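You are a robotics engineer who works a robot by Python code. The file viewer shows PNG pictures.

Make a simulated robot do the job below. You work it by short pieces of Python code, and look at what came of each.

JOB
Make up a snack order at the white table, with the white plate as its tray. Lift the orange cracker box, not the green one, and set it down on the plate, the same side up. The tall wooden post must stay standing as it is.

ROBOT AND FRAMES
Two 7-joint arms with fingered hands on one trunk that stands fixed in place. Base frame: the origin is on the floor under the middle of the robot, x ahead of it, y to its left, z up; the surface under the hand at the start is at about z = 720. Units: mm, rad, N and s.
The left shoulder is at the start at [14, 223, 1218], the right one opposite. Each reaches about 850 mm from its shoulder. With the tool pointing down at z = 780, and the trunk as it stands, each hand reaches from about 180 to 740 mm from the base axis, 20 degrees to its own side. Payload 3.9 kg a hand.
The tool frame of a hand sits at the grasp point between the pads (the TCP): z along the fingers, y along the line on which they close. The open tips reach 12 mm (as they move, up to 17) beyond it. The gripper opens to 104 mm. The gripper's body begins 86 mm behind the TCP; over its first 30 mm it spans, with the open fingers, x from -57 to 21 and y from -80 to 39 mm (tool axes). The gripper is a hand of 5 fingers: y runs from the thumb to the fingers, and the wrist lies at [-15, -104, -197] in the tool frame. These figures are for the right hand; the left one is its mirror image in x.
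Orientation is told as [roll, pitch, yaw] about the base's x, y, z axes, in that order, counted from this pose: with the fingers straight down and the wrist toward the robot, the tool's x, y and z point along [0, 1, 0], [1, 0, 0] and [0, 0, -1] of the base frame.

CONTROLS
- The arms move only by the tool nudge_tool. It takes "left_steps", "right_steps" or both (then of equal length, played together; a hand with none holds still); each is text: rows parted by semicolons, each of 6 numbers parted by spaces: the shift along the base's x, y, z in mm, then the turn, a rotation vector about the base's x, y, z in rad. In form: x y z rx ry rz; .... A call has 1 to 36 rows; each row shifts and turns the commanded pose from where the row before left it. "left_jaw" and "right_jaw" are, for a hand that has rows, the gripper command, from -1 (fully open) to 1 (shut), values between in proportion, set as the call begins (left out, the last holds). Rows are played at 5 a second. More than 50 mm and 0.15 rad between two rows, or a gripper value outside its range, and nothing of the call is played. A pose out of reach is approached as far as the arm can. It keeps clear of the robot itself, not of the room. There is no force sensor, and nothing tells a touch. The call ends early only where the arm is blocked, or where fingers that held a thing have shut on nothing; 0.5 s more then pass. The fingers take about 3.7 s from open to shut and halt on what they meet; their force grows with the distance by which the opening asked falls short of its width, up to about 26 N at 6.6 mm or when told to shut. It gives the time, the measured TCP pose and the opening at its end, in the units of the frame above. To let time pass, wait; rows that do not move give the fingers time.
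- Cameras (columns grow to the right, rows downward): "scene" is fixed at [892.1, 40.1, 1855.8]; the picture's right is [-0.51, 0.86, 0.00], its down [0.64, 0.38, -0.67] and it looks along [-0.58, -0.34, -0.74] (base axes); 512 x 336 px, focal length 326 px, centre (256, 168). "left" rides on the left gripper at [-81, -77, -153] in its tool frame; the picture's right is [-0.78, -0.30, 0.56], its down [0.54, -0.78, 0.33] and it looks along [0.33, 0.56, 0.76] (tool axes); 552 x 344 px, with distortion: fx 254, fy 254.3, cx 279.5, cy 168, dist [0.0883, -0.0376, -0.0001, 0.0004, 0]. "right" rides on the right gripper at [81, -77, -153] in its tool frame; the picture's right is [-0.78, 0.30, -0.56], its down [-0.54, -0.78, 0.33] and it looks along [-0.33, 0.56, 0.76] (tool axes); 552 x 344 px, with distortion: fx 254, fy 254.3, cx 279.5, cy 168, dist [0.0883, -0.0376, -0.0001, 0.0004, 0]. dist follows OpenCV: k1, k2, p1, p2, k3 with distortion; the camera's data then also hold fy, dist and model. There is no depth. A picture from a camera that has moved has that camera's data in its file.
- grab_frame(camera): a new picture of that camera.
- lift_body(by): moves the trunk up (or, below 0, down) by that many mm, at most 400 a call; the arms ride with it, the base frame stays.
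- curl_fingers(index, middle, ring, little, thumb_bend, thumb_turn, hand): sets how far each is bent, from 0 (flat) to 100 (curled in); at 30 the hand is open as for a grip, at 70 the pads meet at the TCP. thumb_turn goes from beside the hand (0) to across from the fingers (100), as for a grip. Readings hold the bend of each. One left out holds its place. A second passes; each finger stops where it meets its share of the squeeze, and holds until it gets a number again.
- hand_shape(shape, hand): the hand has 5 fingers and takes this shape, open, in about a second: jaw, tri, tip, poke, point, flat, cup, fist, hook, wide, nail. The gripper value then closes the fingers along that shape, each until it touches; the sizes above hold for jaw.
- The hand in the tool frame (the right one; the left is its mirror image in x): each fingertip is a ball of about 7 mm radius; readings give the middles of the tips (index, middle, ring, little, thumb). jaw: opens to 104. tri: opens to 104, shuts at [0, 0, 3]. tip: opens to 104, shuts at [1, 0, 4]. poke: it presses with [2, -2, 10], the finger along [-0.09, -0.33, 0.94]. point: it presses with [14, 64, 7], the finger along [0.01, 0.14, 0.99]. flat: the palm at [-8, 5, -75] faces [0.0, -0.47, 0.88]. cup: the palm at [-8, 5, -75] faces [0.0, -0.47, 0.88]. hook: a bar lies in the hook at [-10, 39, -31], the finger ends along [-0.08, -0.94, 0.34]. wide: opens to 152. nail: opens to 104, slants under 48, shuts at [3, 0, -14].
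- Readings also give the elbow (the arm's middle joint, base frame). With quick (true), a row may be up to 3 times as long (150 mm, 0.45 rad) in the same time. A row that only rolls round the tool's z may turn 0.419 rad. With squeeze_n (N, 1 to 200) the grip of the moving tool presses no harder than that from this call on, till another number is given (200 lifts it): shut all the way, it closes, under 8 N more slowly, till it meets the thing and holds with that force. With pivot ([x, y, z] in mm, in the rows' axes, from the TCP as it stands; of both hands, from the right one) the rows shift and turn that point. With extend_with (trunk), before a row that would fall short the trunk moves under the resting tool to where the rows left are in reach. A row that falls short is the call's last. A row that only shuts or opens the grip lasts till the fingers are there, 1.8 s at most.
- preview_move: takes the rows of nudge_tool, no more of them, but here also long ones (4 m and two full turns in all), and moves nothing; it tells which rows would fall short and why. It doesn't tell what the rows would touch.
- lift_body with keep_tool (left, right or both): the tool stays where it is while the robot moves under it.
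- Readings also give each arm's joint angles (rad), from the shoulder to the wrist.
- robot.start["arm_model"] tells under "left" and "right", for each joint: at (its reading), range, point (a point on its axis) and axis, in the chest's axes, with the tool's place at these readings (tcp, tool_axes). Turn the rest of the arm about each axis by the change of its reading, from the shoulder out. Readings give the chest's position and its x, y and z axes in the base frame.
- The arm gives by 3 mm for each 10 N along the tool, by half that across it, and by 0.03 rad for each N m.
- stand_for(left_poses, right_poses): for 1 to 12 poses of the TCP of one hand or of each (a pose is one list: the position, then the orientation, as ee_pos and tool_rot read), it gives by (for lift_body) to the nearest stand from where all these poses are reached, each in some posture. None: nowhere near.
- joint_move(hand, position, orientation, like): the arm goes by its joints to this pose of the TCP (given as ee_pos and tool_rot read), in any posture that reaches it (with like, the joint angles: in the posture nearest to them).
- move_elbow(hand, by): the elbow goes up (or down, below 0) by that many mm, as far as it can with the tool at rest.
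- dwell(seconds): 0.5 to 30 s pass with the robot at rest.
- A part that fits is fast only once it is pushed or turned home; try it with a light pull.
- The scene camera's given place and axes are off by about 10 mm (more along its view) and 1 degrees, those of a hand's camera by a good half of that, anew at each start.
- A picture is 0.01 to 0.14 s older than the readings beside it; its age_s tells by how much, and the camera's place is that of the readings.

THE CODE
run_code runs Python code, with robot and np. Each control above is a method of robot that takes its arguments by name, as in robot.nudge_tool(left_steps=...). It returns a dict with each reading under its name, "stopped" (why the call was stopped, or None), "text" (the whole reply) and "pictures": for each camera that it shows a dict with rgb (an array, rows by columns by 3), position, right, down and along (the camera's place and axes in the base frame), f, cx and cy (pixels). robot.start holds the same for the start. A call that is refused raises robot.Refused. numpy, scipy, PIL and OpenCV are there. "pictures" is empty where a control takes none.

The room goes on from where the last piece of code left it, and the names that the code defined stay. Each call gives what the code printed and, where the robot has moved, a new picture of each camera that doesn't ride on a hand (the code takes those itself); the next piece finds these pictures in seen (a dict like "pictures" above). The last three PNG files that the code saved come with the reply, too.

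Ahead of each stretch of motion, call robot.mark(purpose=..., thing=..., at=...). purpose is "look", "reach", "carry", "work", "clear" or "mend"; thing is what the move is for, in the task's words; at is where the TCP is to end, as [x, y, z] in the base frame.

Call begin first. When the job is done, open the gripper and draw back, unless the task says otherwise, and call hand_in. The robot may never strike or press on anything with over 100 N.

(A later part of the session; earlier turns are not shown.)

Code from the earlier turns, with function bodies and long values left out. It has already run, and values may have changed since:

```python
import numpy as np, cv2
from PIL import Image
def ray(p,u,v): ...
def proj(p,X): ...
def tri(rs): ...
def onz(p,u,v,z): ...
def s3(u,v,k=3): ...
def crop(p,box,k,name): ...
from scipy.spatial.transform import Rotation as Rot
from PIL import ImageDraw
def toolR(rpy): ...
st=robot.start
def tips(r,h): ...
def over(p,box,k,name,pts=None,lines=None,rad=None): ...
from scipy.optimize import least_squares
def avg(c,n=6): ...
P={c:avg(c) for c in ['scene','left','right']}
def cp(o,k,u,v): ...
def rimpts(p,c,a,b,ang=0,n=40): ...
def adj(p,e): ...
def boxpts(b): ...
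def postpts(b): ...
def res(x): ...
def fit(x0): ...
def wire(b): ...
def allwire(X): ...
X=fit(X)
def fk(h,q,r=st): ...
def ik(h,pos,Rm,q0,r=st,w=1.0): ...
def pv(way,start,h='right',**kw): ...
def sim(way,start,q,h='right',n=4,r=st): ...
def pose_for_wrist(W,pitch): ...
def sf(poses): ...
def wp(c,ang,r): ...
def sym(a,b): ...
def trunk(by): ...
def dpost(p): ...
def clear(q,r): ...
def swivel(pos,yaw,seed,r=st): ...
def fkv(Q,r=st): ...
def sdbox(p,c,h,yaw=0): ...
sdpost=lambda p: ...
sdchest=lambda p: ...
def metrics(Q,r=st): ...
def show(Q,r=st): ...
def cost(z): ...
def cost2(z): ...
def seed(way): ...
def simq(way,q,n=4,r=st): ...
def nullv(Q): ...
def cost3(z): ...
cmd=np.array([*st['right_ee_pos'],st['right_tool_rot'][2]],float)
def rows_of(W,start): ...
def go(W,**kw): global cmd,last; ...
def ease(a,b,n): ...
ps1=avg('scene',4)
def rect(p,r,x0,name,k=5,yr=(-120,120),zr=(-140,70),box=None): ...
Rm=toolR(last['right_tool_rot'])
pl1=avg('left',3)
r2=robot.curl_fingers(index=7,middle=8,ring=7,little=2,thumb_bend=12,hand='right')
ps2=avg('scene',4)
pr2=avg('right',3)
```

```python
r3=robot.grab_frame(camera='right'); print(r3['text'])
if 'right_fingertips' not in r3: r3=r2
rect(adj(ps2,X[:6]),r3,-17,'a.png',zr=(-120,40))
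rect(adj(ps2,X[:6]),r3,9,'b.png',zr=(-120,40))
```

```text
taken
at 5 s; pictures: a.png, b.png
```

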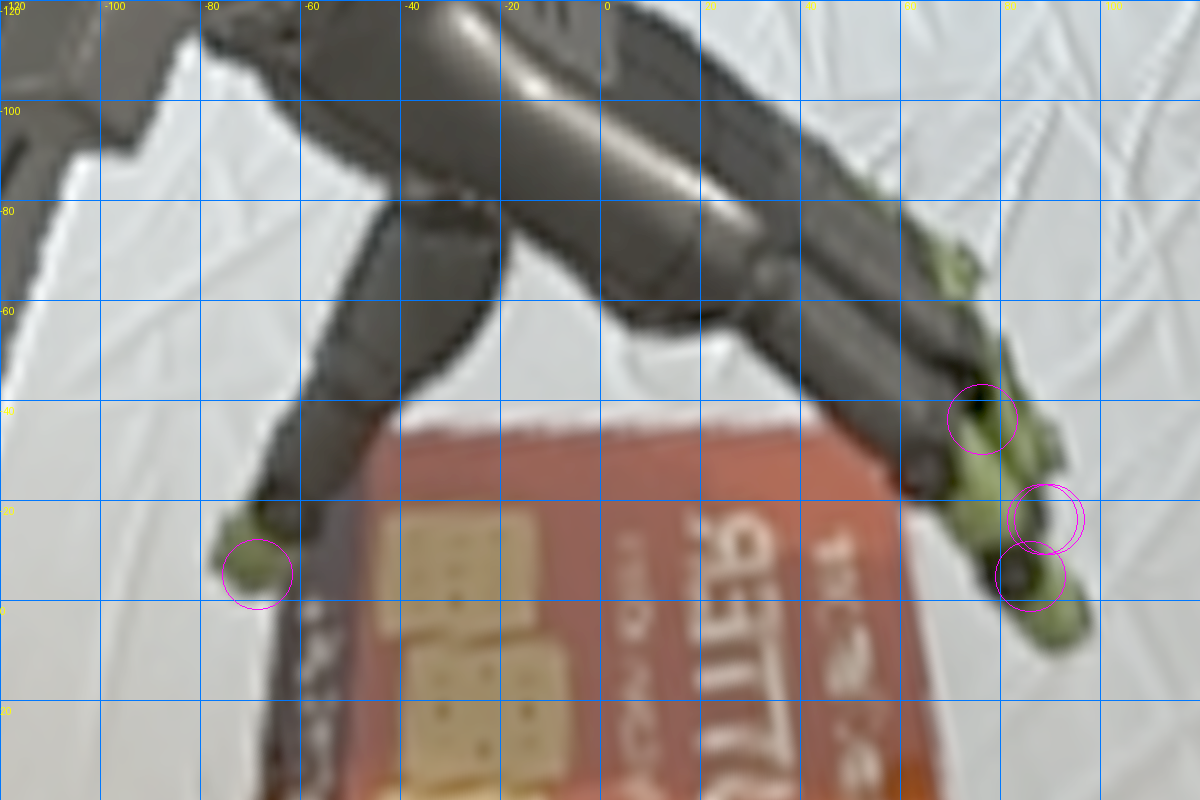

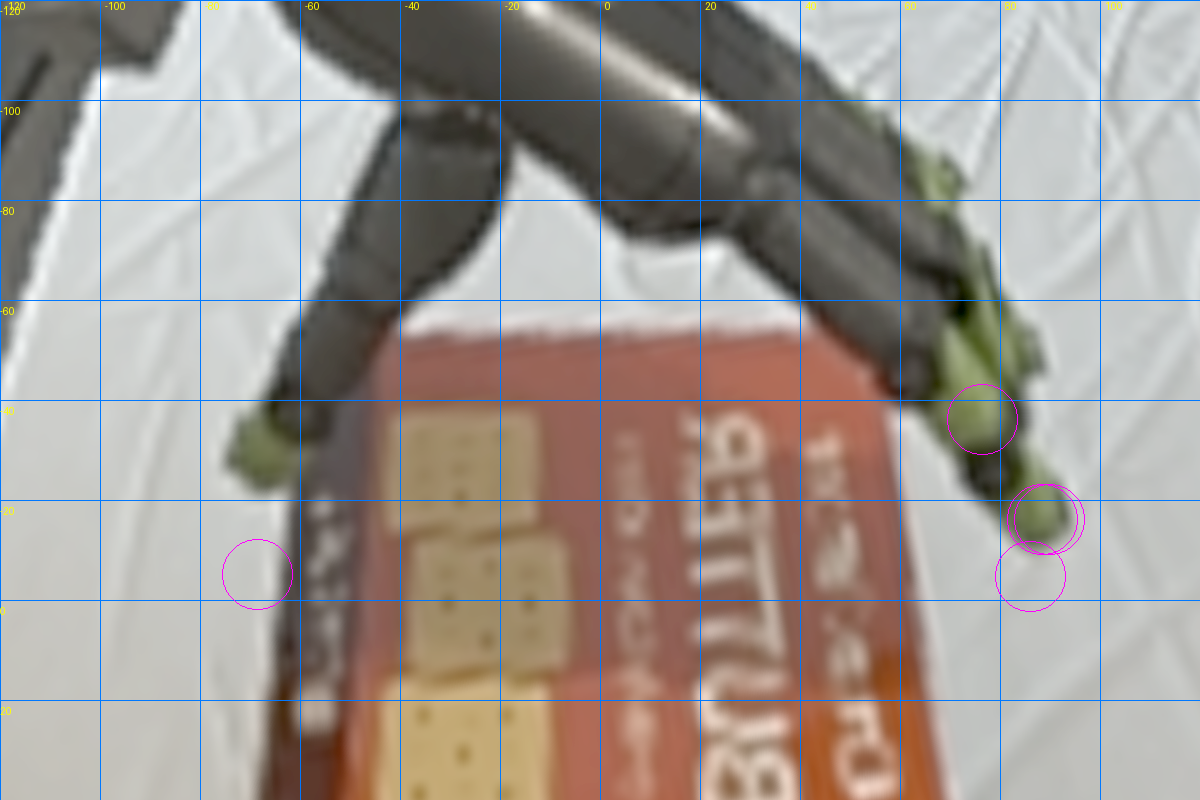

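```python
Rm=toolR(r2['right_tool_rot']); d=Rm@np.array([5,-8.2,26.7])
W=[cmd+np.r_[d[:2]*a,d[2]*b,0] for a,b in [(.35,.12),(.8,.35),(1,.6),(1,.8),(1,.93),(1,1)]]
go(W)
ps3=avg('scene',3); pr3=avg('right',3)
Rm=toolR(last['right_tool_rot']); print({k:((v-last['right_ee_pos'])@Rm).round(1) for k,v in boxpts(X[18:25]).items()})
over(adj(ps3,X[:6]),(150,75,250,180),10,'b.png',lines=wire(X[18:25]))
over(adj(pr3,X[6:12]),(0,0,552,344),3,'c.png',pts=tips(last,'right'),rad=7,lines=wire(X[18:25]))
```

```text
time_s: 6.7
right_ee_pos: [458.1, -354.9, 1346.0]
right_tool_rot: [0.004, 0.002, -0.835]
right_width: 147.7
right_shape: fingers
right_bend: [5.0, 8.0, 7.0, 0.0, 17.0, 100.0]
right_fingertips: [[10.7, 89.9, -17.0], [-10.9, 94.9, -9.5], [-31.3, 89.9, -16.2], [-53.2, 76.5, -36.2], [-19.1, -70.0, -6.3]]
right_joint angles: [-0.342, 2.45, 0.785, 1.485, 1.752, -1.639, 1.264]
right_elbow: [115.5, -418.5, 1460.7]
right joints allow a turn about the tool's z of: [0.524, -2.443]
trunk travel left (down, up): [-332.0, 59.0]
chest position: [-26.8, -1.6, 1218.8]
chest axes: [[0.9999, 0.0, -0.0142], [0.0, 1.0, 0.0014], [0.0142, -0.0014, 0.9999]]
stopped None
{'A': array([-88.1,  75.3, -10.1]), 'B': array([-87.8, -56.4,  -9.9]), 'C': array([ 64.2, -56. ,  -9.3]), 'D': array([63.8, 75.7, -9.5]), 'A2': array([-88.4,  75.4,  57.3]), 'B2': array([-88. , -56.3,  57.5]), 'C2': array([ 63.9, -55.9,  58.2]), 'D2': array([63.5, 75.8, 57.9])}
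at 7 s; pictures: scene, b.png, c.png
```

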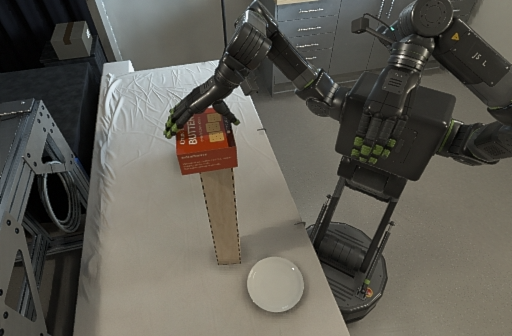

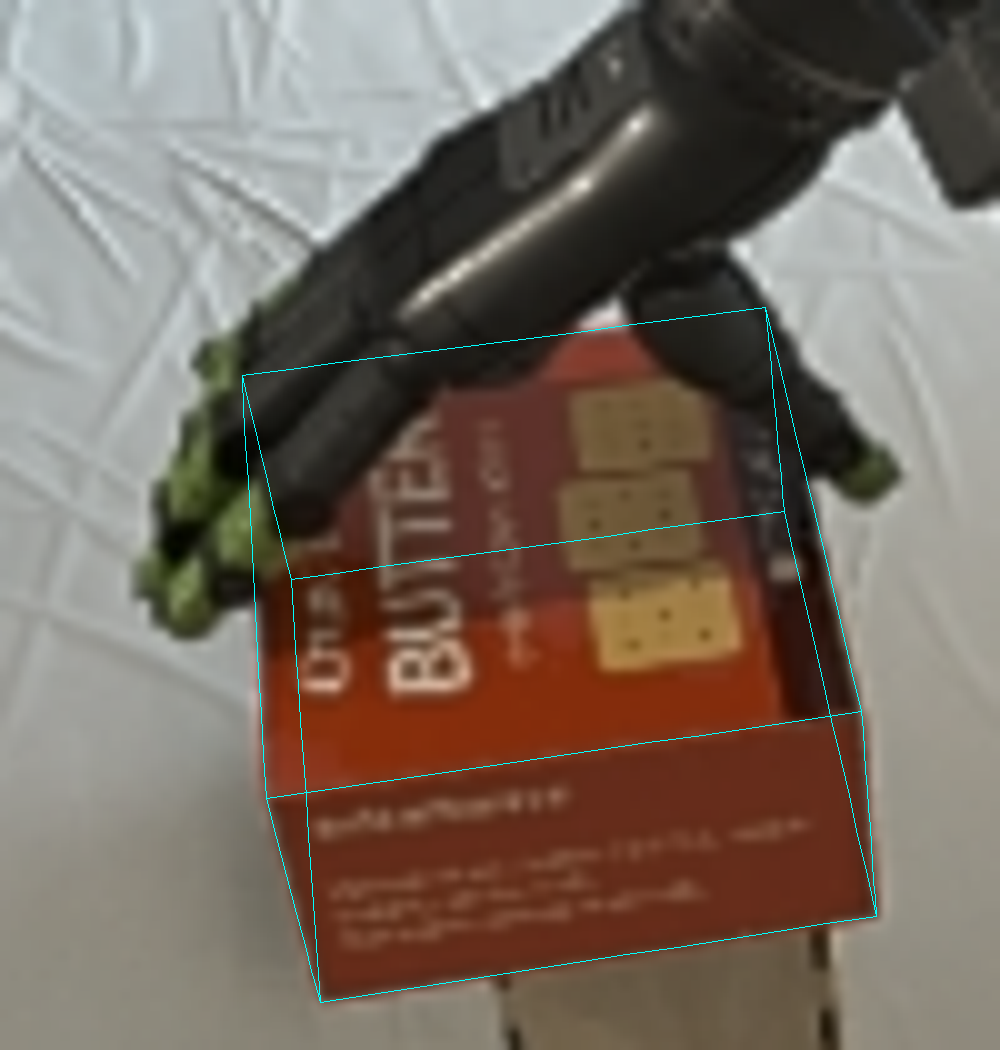

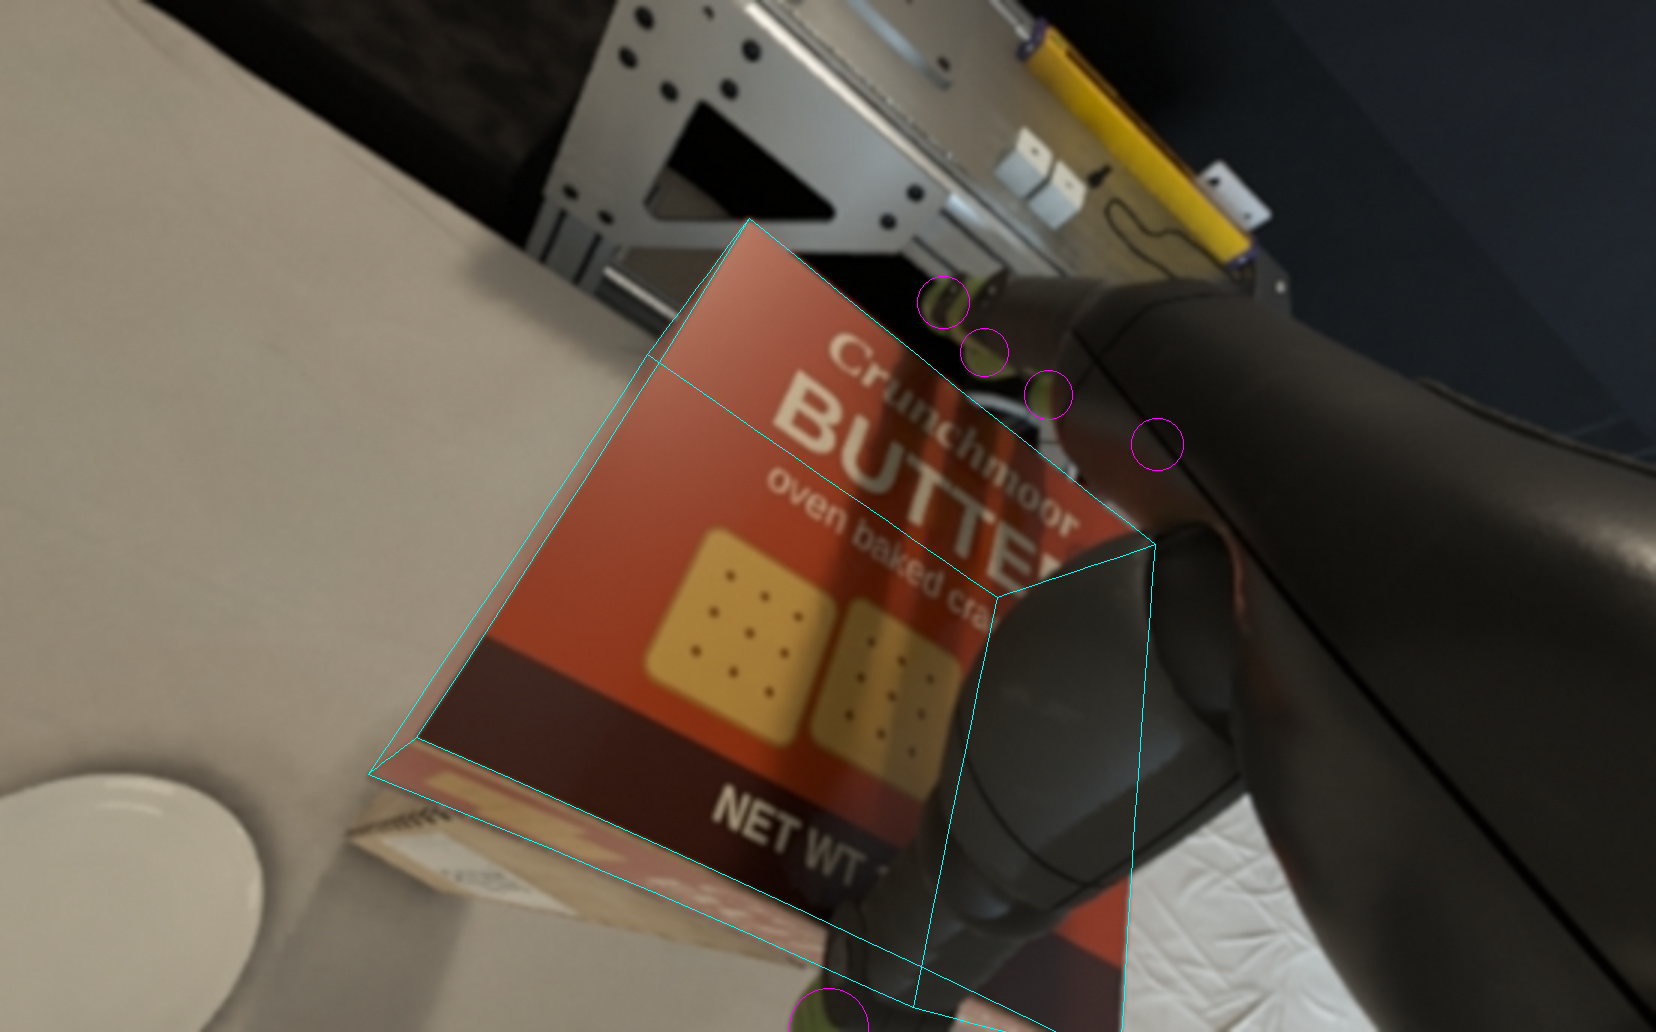

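```python
go([cmd+[0,0,-3.5,0],cmd+[0,0,-5.5,0]],squeeze_n=18)
r4=robot.curl_fingers(index=32,middle=34,ring=32,thumb_bend=42,hand='right')
print('\n'.join(l for l in r4['text'].split('\n') if not l.startswith('left')))
ps4=avg('scene',3); pr4=avg('right',3)
Rm=toolR(r4['right_tool_rot']); print({k:((v-r4['right_ee_pos'])@Rm).round(1) for k,v in boxpts(X[18:25]).items()})
over(adj(ps4,X[:6]),(150,75,250,180),10,'b.png',lines=allwire(X))
over(adj(pr4,X[6:12]),(0,0,552,344),3,'c.png',pts=tips(r4,'right'),rad=7,lines=wire(X[18:25]))
```

```text
time_s: 7.6
right_ee_pos: [458.5, -354.7, 1340.7]
right_tool_rot: [0.004, 0.002, -0.835]
right_width: 150.3
right_shape: fingers
right_bend: [4.0, 8.0, 7.0, 0.0, 13.0, 100.0]
right_fingertips: [[9.9, 91.3, -17.9], [-10.9, 94.9, -9.5], [-31.3, 89.9, -16.2], [-53.2, 76.5, -36.2], [-19.3, -71.0, -7.4]]
right_joint angles: [-0.346, 2.445, 0.782, 1.503, 1.749, -1.63, 1.276]
right_elbow: [116.0, -423.1, 1454.6]
right joints allow a turn about the tool's z of: [0.524, -2.443]
trunk travel left (down, up): [-332.0, 59.0]
chest position: [-26.9, -1.4, 1218.8]
chest axes: [[0.9999, 0.0, -0.0141], [0.0, 1.0, 0.0013], [0.0141, -0.0013, 0.9999]]
stopped None
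time_s: 8.8
right_ee_pos: [457.3, -355.4, 1343.0]
right_tool_rot: [0.003, -0.002, -0.834]
right_width: 139.4
right_shape: fingers
right_bend: [11.0, 16.0, 14.0, 0.0, 10.0, 100.0]
right_fingertips: [[6.8, 83.8, -10.6], [-12.1, 81.6, -0.9], [-29.0, 80.9, -9.0], [-53.2, 76.5, -36.2], [-16.3, -68.7, -4.8]]
right_joint angles: [-0.344, 2.447, 0.784, 1.499, 1.749, -1.632, 1.272]
right_elbow: [117.1, -423.0, 1456.3]
trunk travel left (down, up): [-332.0, 59.0]
chest position: [-27.2, -1.4, 1218.8]
chest axes: [[0.9999, 0.0, -0.0139], [0.0, 1.0, 0.0012], [0.0139, -0.0012, 0.9999]]
{'A': array([-87.2,  75.4, -12.8]), 'B': array([-86.8, -56.3, -13. ]), 'C': array([ 65.1, -55.8, -12.6]), 'D': array([ 64.7,  75.9, -12.3]), 'A2': array([-87.4,  75.3,  54.7]), 'B2': array([-87. , -56.4,  54.4]), 'C2': array([ 64.9, -55.9,  54.9]), 'D2': array([64.5, 75.8, 55.1])}
at 9 s; pictures: scene, b.png, c.png
```

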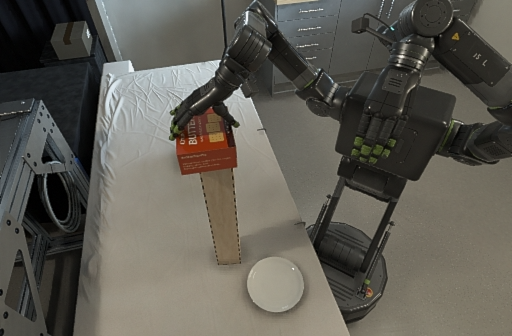

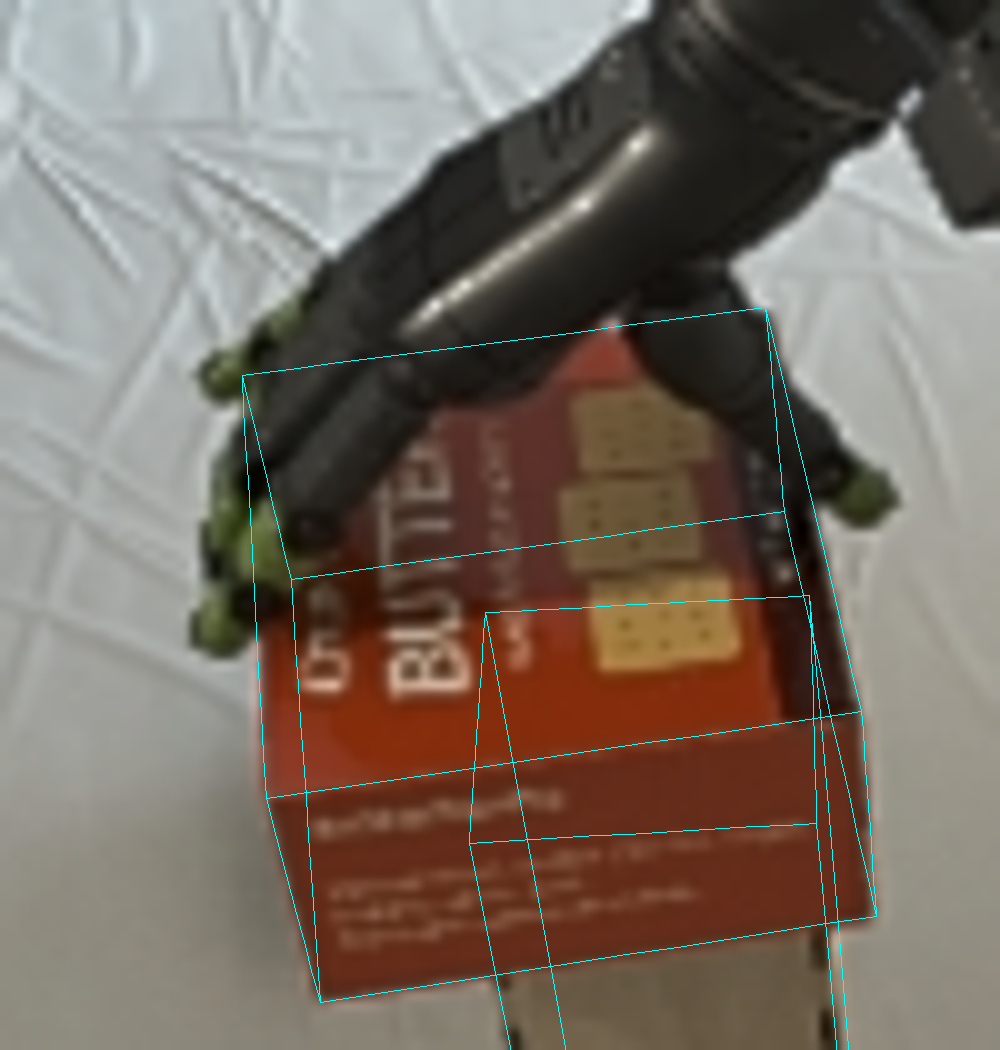

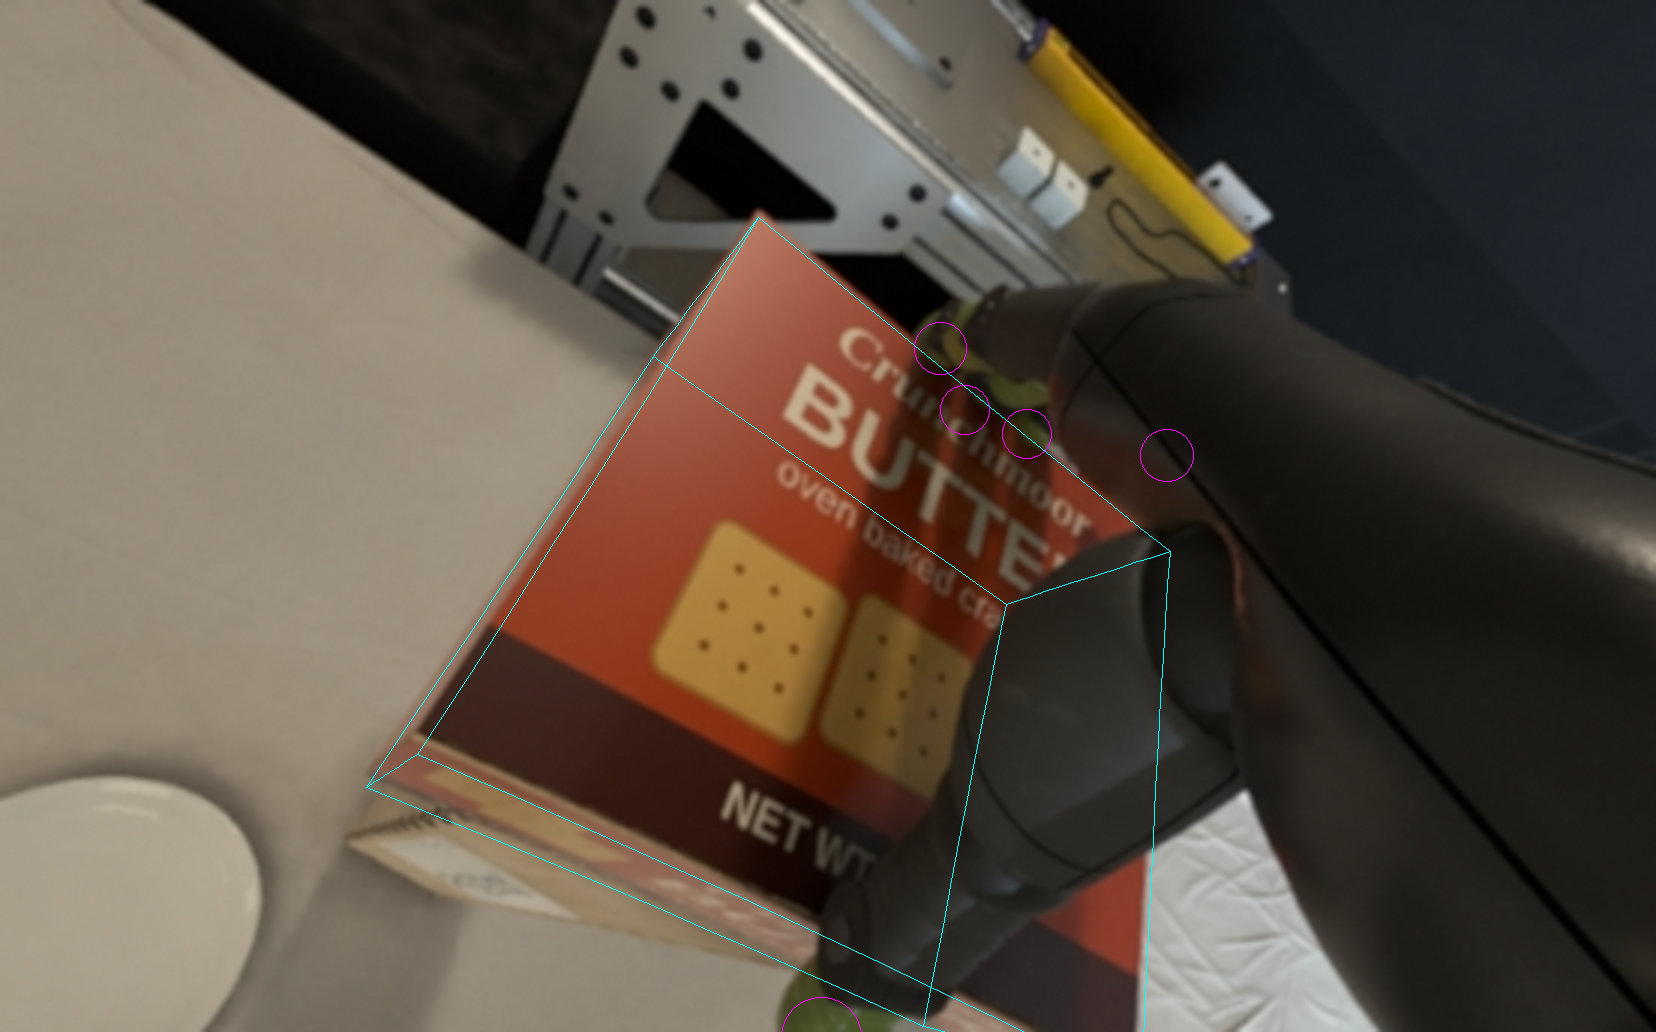

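```python
robot.mark(purpose='carry',thing='orange cracker box',at=[450,-142,797])
go([cmd+[0,0,z,0] for z in (0,2,6,11)])
r5=last
ps5=avg('scene',3); pr5=avg('right',3)
over(adj(ps5,X[:6]),(150,75,250,180),10,'b.png',lines=allwire(X))
over(adj(pr5,X[6:12]),(0,0,552,344),3,'c.png',pts=tips(last,'right'),rad=7)
def flow(a,b,pts):
    g=lambda p:cv2.cvtColor(p['rgb'],cv2.COLOR_RGB2GRAY)
    p0=np.array(pts,np.float32).reshape(-1,1,2); p1,s,e=cv2.calcOpticalFlowPyrLK(g(a),g(b),p0,None,winSize=(21,21),maxLevel=2); return (p1-p0)[:,0]
FP=np.array([[820,400],[950,500],[750,630],[890,690],[770,820],[1030,490]])/3
print(flow(pr4,pr5,FP))
```

```text
time_s: 10.1
right_ee_pos: [457.0, -355.3, 1351.2]
right_tool_rot: [0.001, 0.008, -0.834]
right_width: 134.1
right_shape: fingers
right_bend: [14.0, 18.0, 16.0, 0.0, 12.0, 100.0]
right_fingertips: [[5.4, 80.2, -10.4], [-11.8, 79.6, 0.8], [-28.6, 78.8, -8.4], [-53.4, 76.5, -36.9], [-16.6, -66.4, -4.4]]
right_joint angles: [-0.342, 2.457, 0.787, 1.463, 1.763, -1.646, 1.246]
right_elbow: [120.0, -415.8, 1460.0]
right joints allow a turn about the tool's z of: [0.524, -2.269]
trunk travel left (down, up): [-332.0, 59.0]
chest position: [-26.8, -1.4, 1218.7]
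chest axes: [[0.9999, 0.0, -0.0142], [0.0, 1.0, 0.0012], [0.0142, -0.0012, 0.9999]]
stopped None
[[ -4.48   4.89]
 [ -4.33   4.09]
 [ -7.6    6.03]
 [ -7.68   5.16]
 [-10.2    5.21]
 [ -3.21   3.66]]
at 10 s; pictures: scene, b.png, c.png
```

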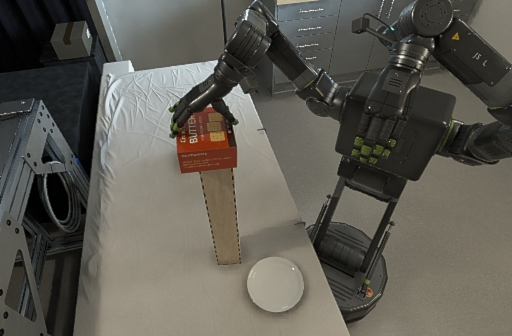

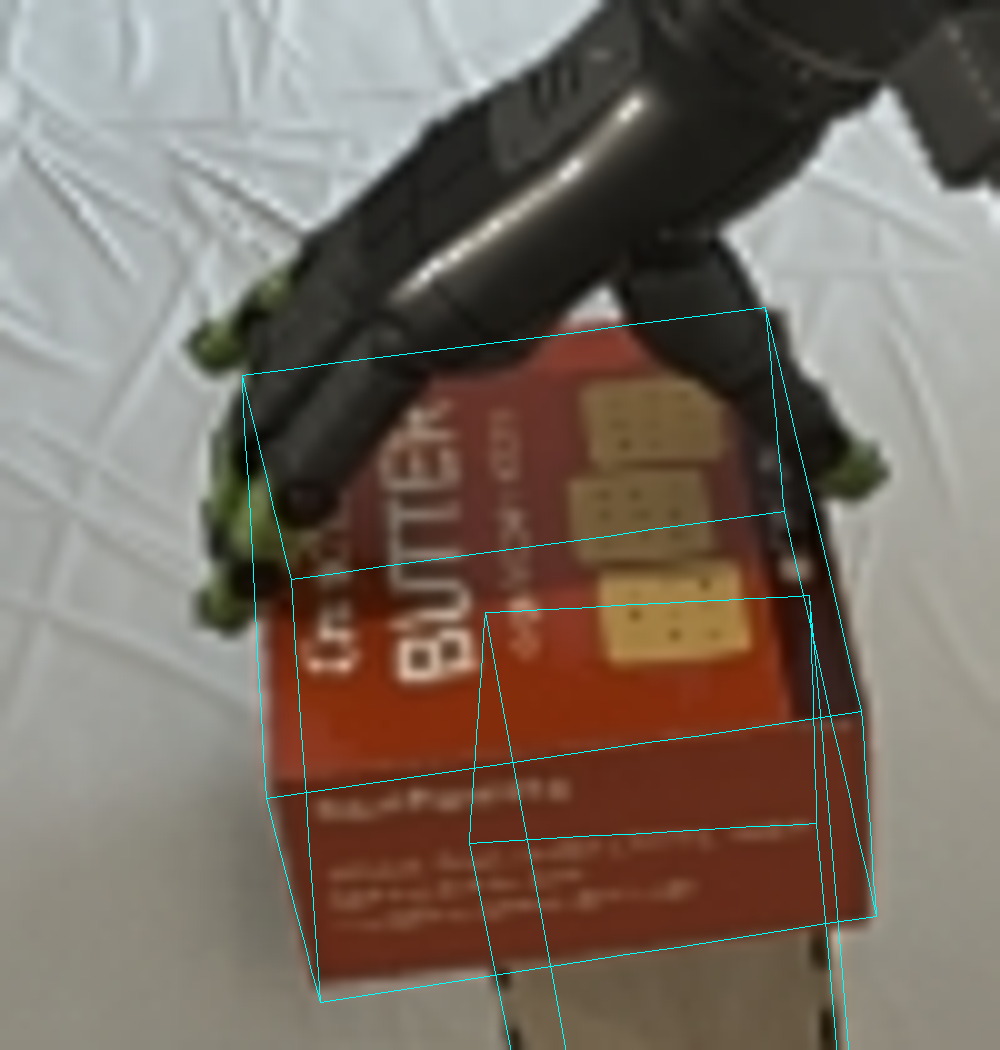

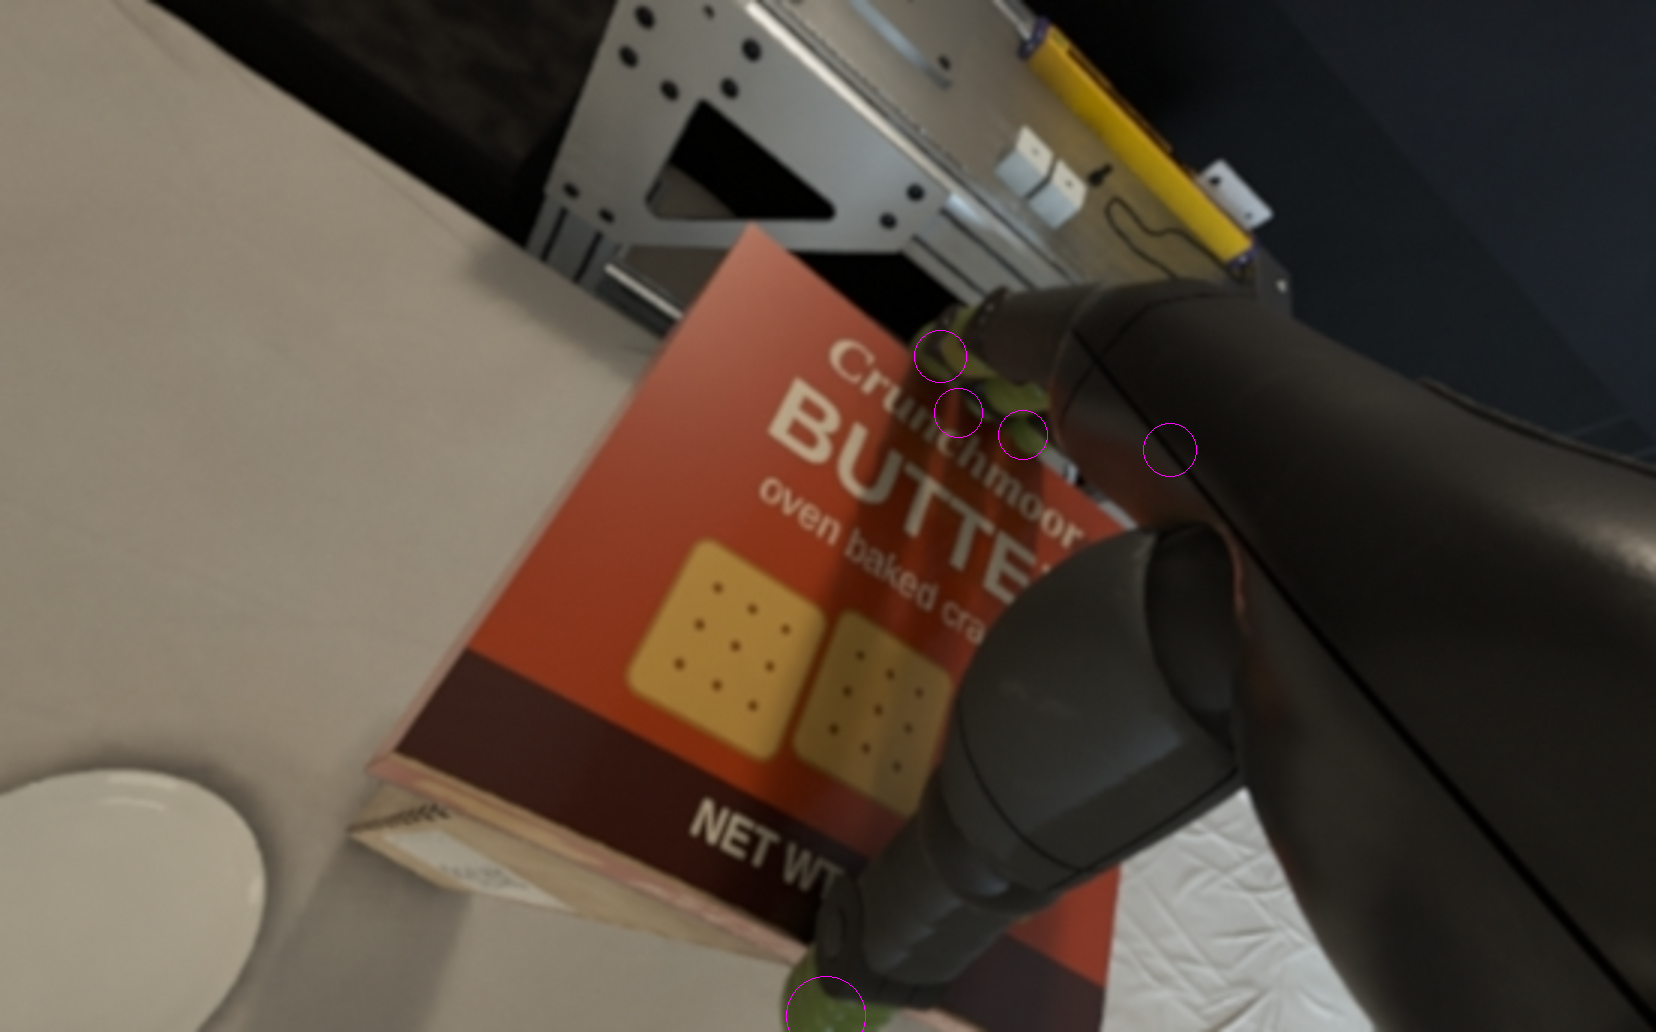

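```python
# hand camera in the tool frame (calibrated)
q_=adj(P['right'],X[6:12]); R_=toolR(st['right_tool_rot']); CT=dict(q_)
CT['position']=(q_['position']-st['right_ee_pos'])@R_
for k in ['right','down','along']: CT[k]=q_[k]@R_
g=lambda p:cv2.cvtColor(p['rgb'],cv2.COLOR_RGB2GRAY)
def hp(p):
    a=np.log(g(p).astype(np.float32)+10); return np.clip(128+250*(a-cv2.GaussianBlur(a,(0,0),3)),0,255).astype(np.uint8)
RB=toolR([0,0,X[21]]); CB=X[18:21].copy()
F3=np.array([[730,576],[765,596],[797,616],[714,612],[750,633],[784,653],[696,650],[733,671],[769,692],[800,410],[850,355],[790,487],[740,810],[950,495],[1040,515],[880,548]])
F3=(F3+.5)/3-.5
OBJ=np.array([(onz(adj(pr3,X[6:12]),*f,X[20])-CB)@RB for f in F3])
def track(a,b,pts,guess=None):
    p0=np.array(pts,np.float32).reshape(-1,1,2); p1,s,e=cv2.calcOpticalFlowPyrLK(g(a),g(b),p0,None,winSize=(25,25),maxLevel=2)
    p1,s,e=cv2.calcOpticalFlowPyrLK(hp(a),hp(b),p0,p1,winSize=(11,11),maxLevel=0,flags=cv2.OPTFLOW_USE_INITIAL_FLOW); return p1[:,0]
def inhand(p):
    F=track(pr3,p,F3)
    s=least_squares(lambda x:(proj(CT,Rot.from_rotvec(x[3:]).apply(OBJ)+x[:3])-F).ravel(),[-12,9,-10,0,0,0],x_scale=[1,1,1,.01,.01,.01],loss='soft_l1',f_scale=.3)
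    x=s.x; E=Rot.from_rotvec(x[3:]).apply([[-4,-65.85,0],[0,65.85,0]])+x[:3]
    print('top centre',x[:3],'rot',x[3:].round(3).tolist(),'rms',np.sqrt(np.mean(s.fun**2)).round(2),'thumb edge',E[0],'finger edge',E[1]); return x
for p in [pr3,pr4,pr5]: inhand(p)
rect(adj(ps4,X[:6]),r4,-16,'a.png',zr=(-80,40))
rect(adj(ps5,X[:6]),r5,-16,'b.png',zr=(-80,40))
im=np.concatenate([p['rgb'][270:344,245:335] for p in [pr3,pr4,pr5]],1); Image.fromarray((255*(im/255.)**.55).astype(np.uint8)).resize((270*6,74*6),Image.BICUBIC).save('c.png')
```

```text
top centre [-11.06  10.61  -9.01] rot [-0.0, -0.003, 0.001] rms 0.0 thumb edge [-15.02 -55.24  -9.01] finger edge [-11.1   76.46  -9.02]
top centre [-11.14  10.22 -12.88] rot [0.008, -0.004, 0.013] rms 0.07 thumb edge [-14.29 -55.67 -13.42] finger edge [-11.99  76.06 -12.35]
top centre [-10.72   7.46  -7.62] rot [-0.048, -0.004, 0.016] rms 0.05 thumb edge [-13.69 -58.37  -4.49] finger edge [-11.75  73.23 -10.76]
at 10 s; pictures: a.png, b.png, c.png
```

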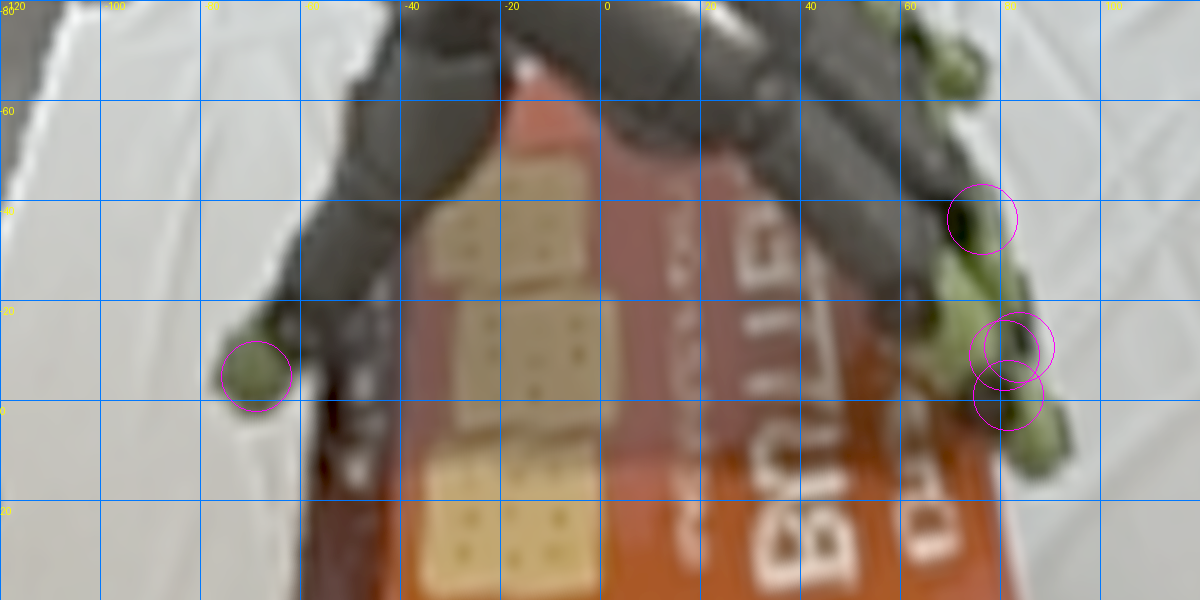

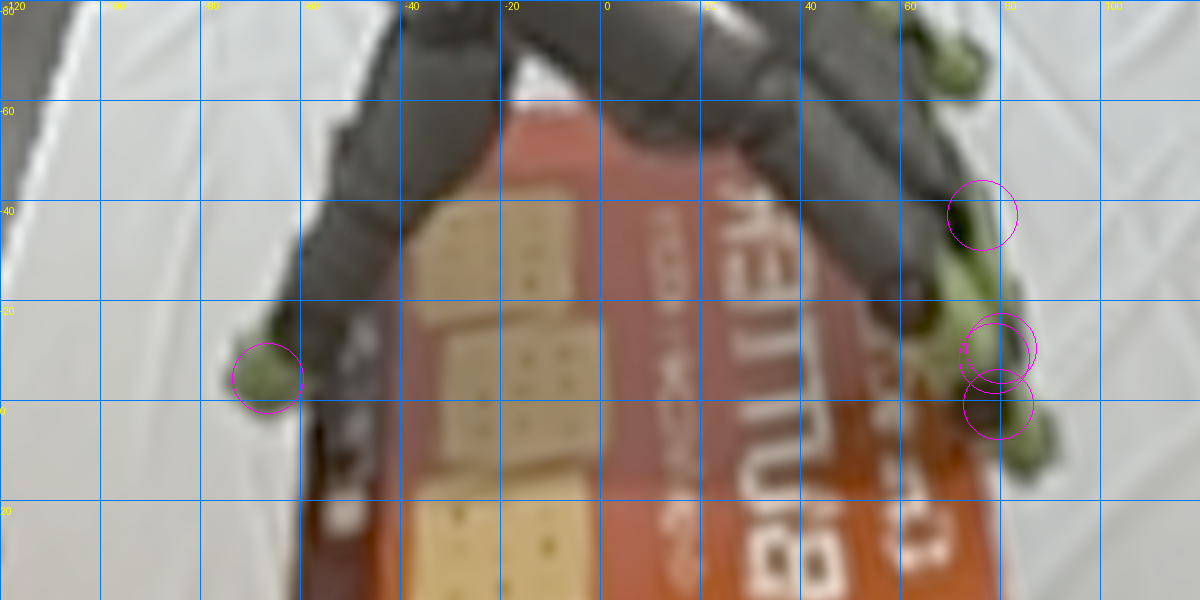

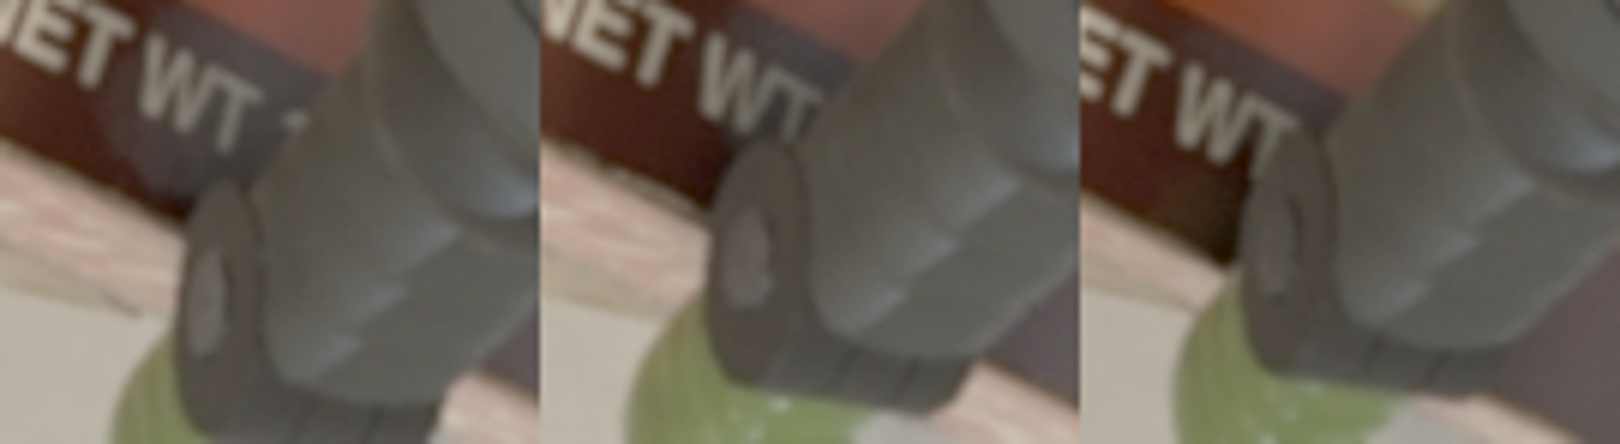

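```python
def scT(p,r):
    q=adj(p,X[:6]); R_=toolR(r['right_tool_rot']); c=dict(q); c['position']=(q['position']-r['right_ee_pos'])@R_
    for k in ['right','down','along']: c[k]=q[k]@R_
    return c
def gam(a,gm=.5): return (255*(a/255.)**gm).astype(np.uint8)
im=np.concatenate([p['rgb'][105:135,215:245] for p in [ps3,ps4,ps5]],1); Image.fromarray(gam(im)).resize((90*18,30*18),Image.BICUBIC).save('a.png')
im=np.concatenate([p['rgb'][254:344,225:315] for p in [P['right'],pr4,pr5]],1); Image.fromarray(gam(im)).resize((270*6,90*6),Image.BICUBIC).save('b.png')
print(tri([ray(CT,279.3,312.1),ray(scT(ps4,r4),*cp((150,75),10,828,478))]))
for uv in [(279.3,312.1),(255.2,288.2)]:
    o,d=ray(CT,*uv); print([ (o+d*(x-o[0])/d[0]).round(1) for x in (12,8,4,0,-4,-8)])
```

```text
(array([ -2.33, -59.16, -25.13]), [np.float64(0.5210516886713148), np.float64(0.5210516886713152)])
[array([ 12. , -61.6, -47.2]), array([  8. , -60.8, -41.2]), array([  4. , -60. , -35.2]), array([  0. , -59.2, -29.1]), array([ -4. , -58.4, -23.1]), array([ -8. , -57.6, -17.1])]
[array([ 12. , -53.7, -22.8]), array([  8. , -52.4, -15.2]), array([  4. , -51.1,  -7.6]), array([  0. , -49.8,  -0. ]), array([ -4. , -48.5,   7.6]), array([ -8. , -47.1,  15.2])]
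at 10 s; pictures: a.png, b.png
```

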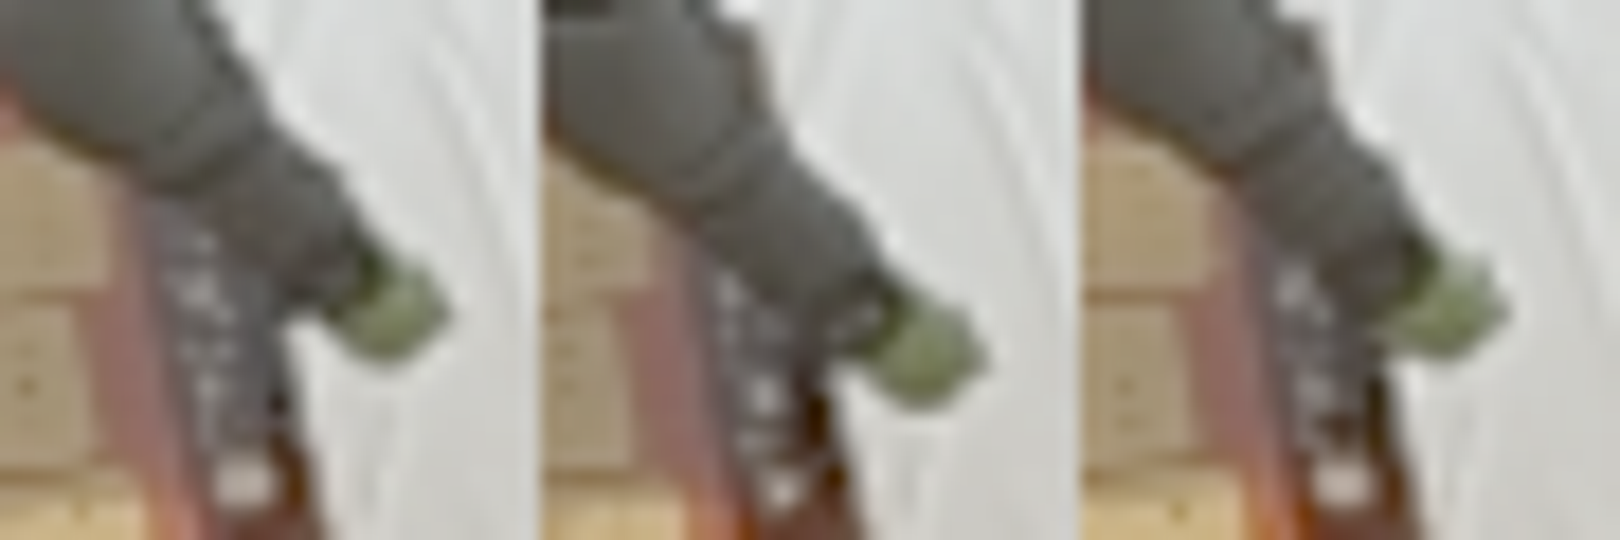

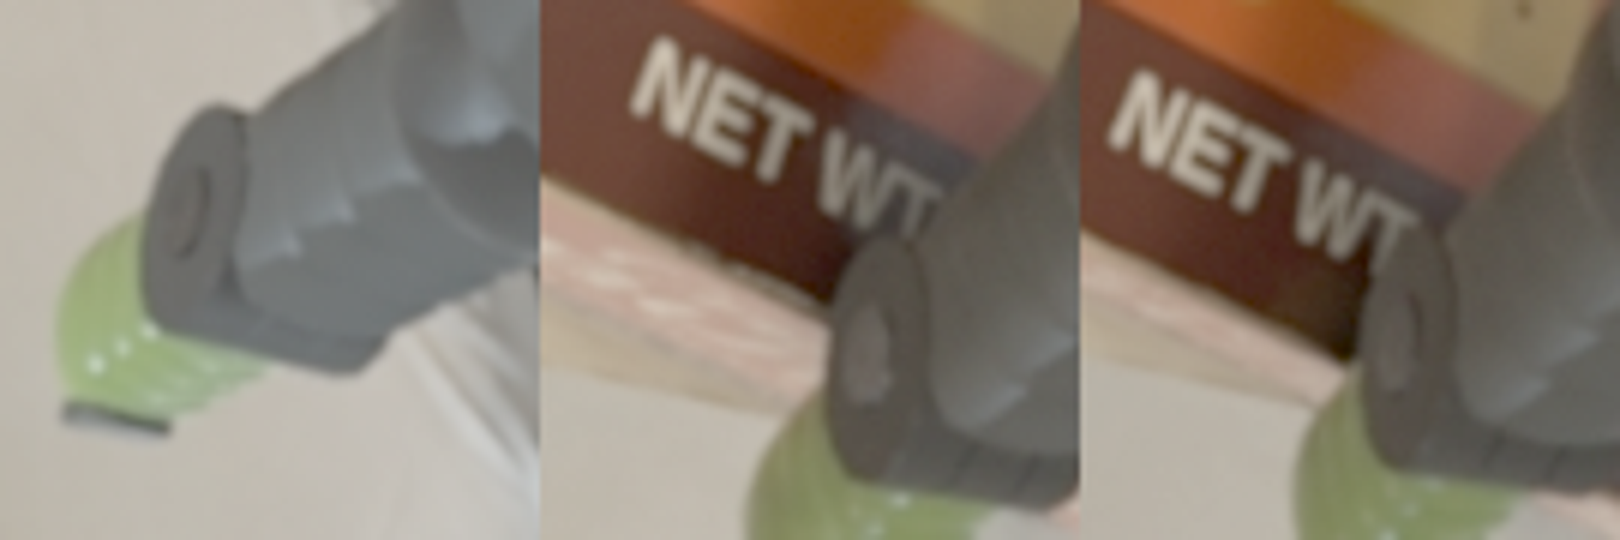

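```python
go([cmd+[0,0,z,0] for z in (0,0,0,0.5,1.2,2.0)],squeeze_n=24)
pr6=avg('right',3); x6=inhand(pr6)
over(adj(pr6,X[6:12]),(0,0,552,344),2,'c.png',pts=tips(last,'right'),rad=7)
```

```text
time_s: 11.9
right_ee_pos: [457.8, -355.3, 1356.1]
right_tool_rot: [0.003, 0.008, -0.834]
right_width: 130.3
right_shape: fingers
right_bend: [16.0, 19.0, 18.0, 0.0, 11.0, 100.0]
right_fingertips: [[4.4, 78.3, -8.8], [-11.9, 76.8, 2.2], [-28.5, 76.2, -5.6], [-52.4, 76.0, -36.3], [-18.2, -64.6, -4.3]]
right_joint angles: [-0.34, 2.464, 0.791, 1.45, 1.766, -1.651, 1.239]
right_elbow: [119.5, -418.2, 1464.6]
right joints allow a turn about the tool's z of: [0.524, -2.269]
trunk travel left (down, up): [-332.0, 59.0]
chest position: [-26.9, -1.4, 1218.9]
chest axes: [[0.9999, 0.0, -0.0141], [0.0, 1.0, 0.0012], [0.0141, -0.0012, 0.9999]]
stopped None
top centre [-10.45   4.01  -3.22] rot [-0.08, -0.002, 0.013] rms 1.13 thumb edge [-13.57 -61.68   2.06] finger edge [-11.32  69.64  -8.51]
at 12 s; pictures: scene, c.png
```

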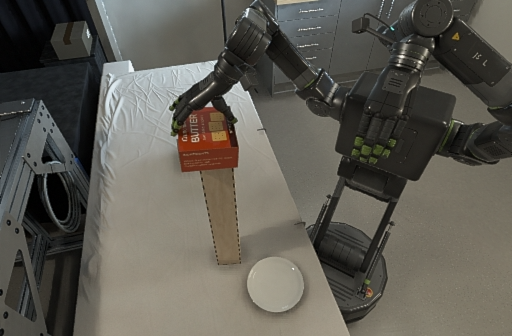

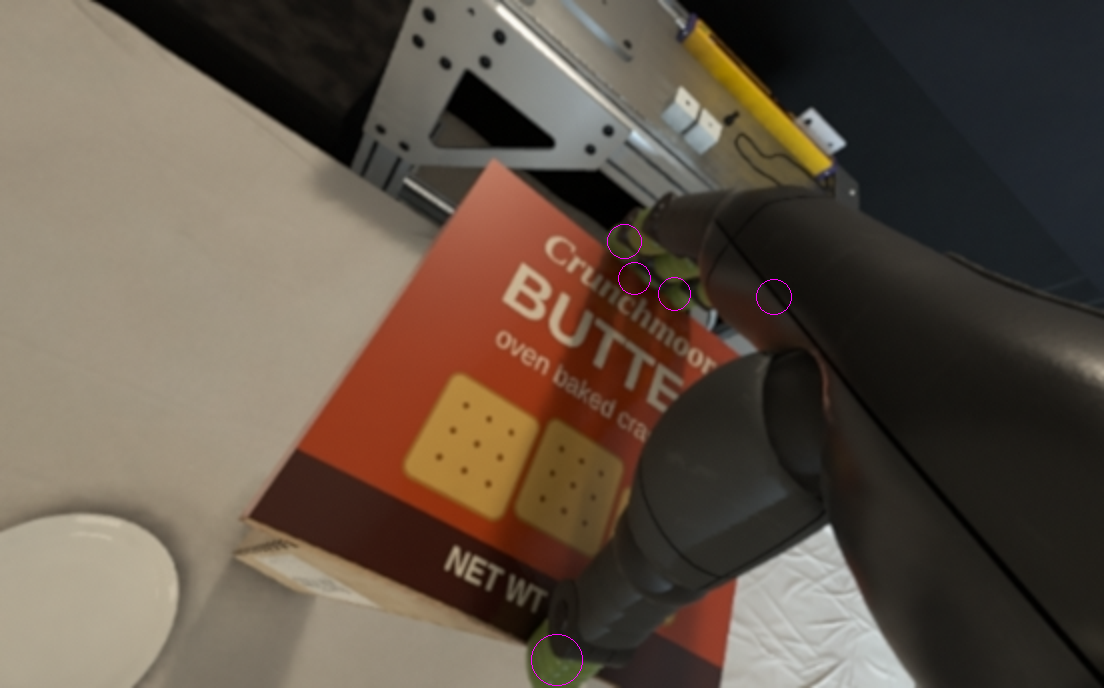

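```python
robot.mark(purpose='mend',thing='orange cracker box',at=[458,-355,1354])
r7=robot.curl_fingers(index=7,middle=10,ring=7,thumb_bend=3,hand='right')
print('\n'.join(l for l in r7['text'].split('\n') if not l.startswith('left')))
ps7=avg('scene',3); pr7=avg('right',3); x7=inhand(pr7)
over(adj(ps7,X[:6]),(150,75,320,320),5,'b.png',lines=allwire(X))
over(adj(pr7,X[6:12]),(0,0,552,344),3,'c.png',pts=tips(r7,'right'),rad=7,lines=allwire(X)[:24])
```

```text
time_s: 13.3
right_ee_pos: [458.1, -354.7, 1355.8]
right_tool_rot: [-0.001, 0.011, -0.836]
right_width: 138.7
right_shape: fingers
right_bend: [6.0, 11.0, 7.0, 2.0, 14.0, 100.0]
right_fingertips: [[9.9, 88.9, -15.9], [-13.2, 91.0, -4.8], [-30.2, 90.3, -15.8], [-52.5, 74.8, -35.2], [-22.7, -61.3, -5.1]]
right_joint angles: [-0.344, 2.466, 0.791, 1.443, 1.768, -1.653, 1.236]
right_elbow: [122.5, -417.8, 1461.9]
trunk travel left (down, up): [-332.0, 59.0]
chest position: [-26.9, -1.3, 1218.7]
chest axes: [[0.9999, 0.0, -0.0141], [0.0, 1.0, 0.0011], [0.0141, -0.0011, 0.9999]]
top centre [-14.52  16.07   6.34] rot [-0.162, -0.097, -0.059] rms 5.68 thumb edge [-22.9  -48.6   16.33] finger edge [-10.12  80.94  -4.06]
at 14 s; pictures: scene, b.png, c.png
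```

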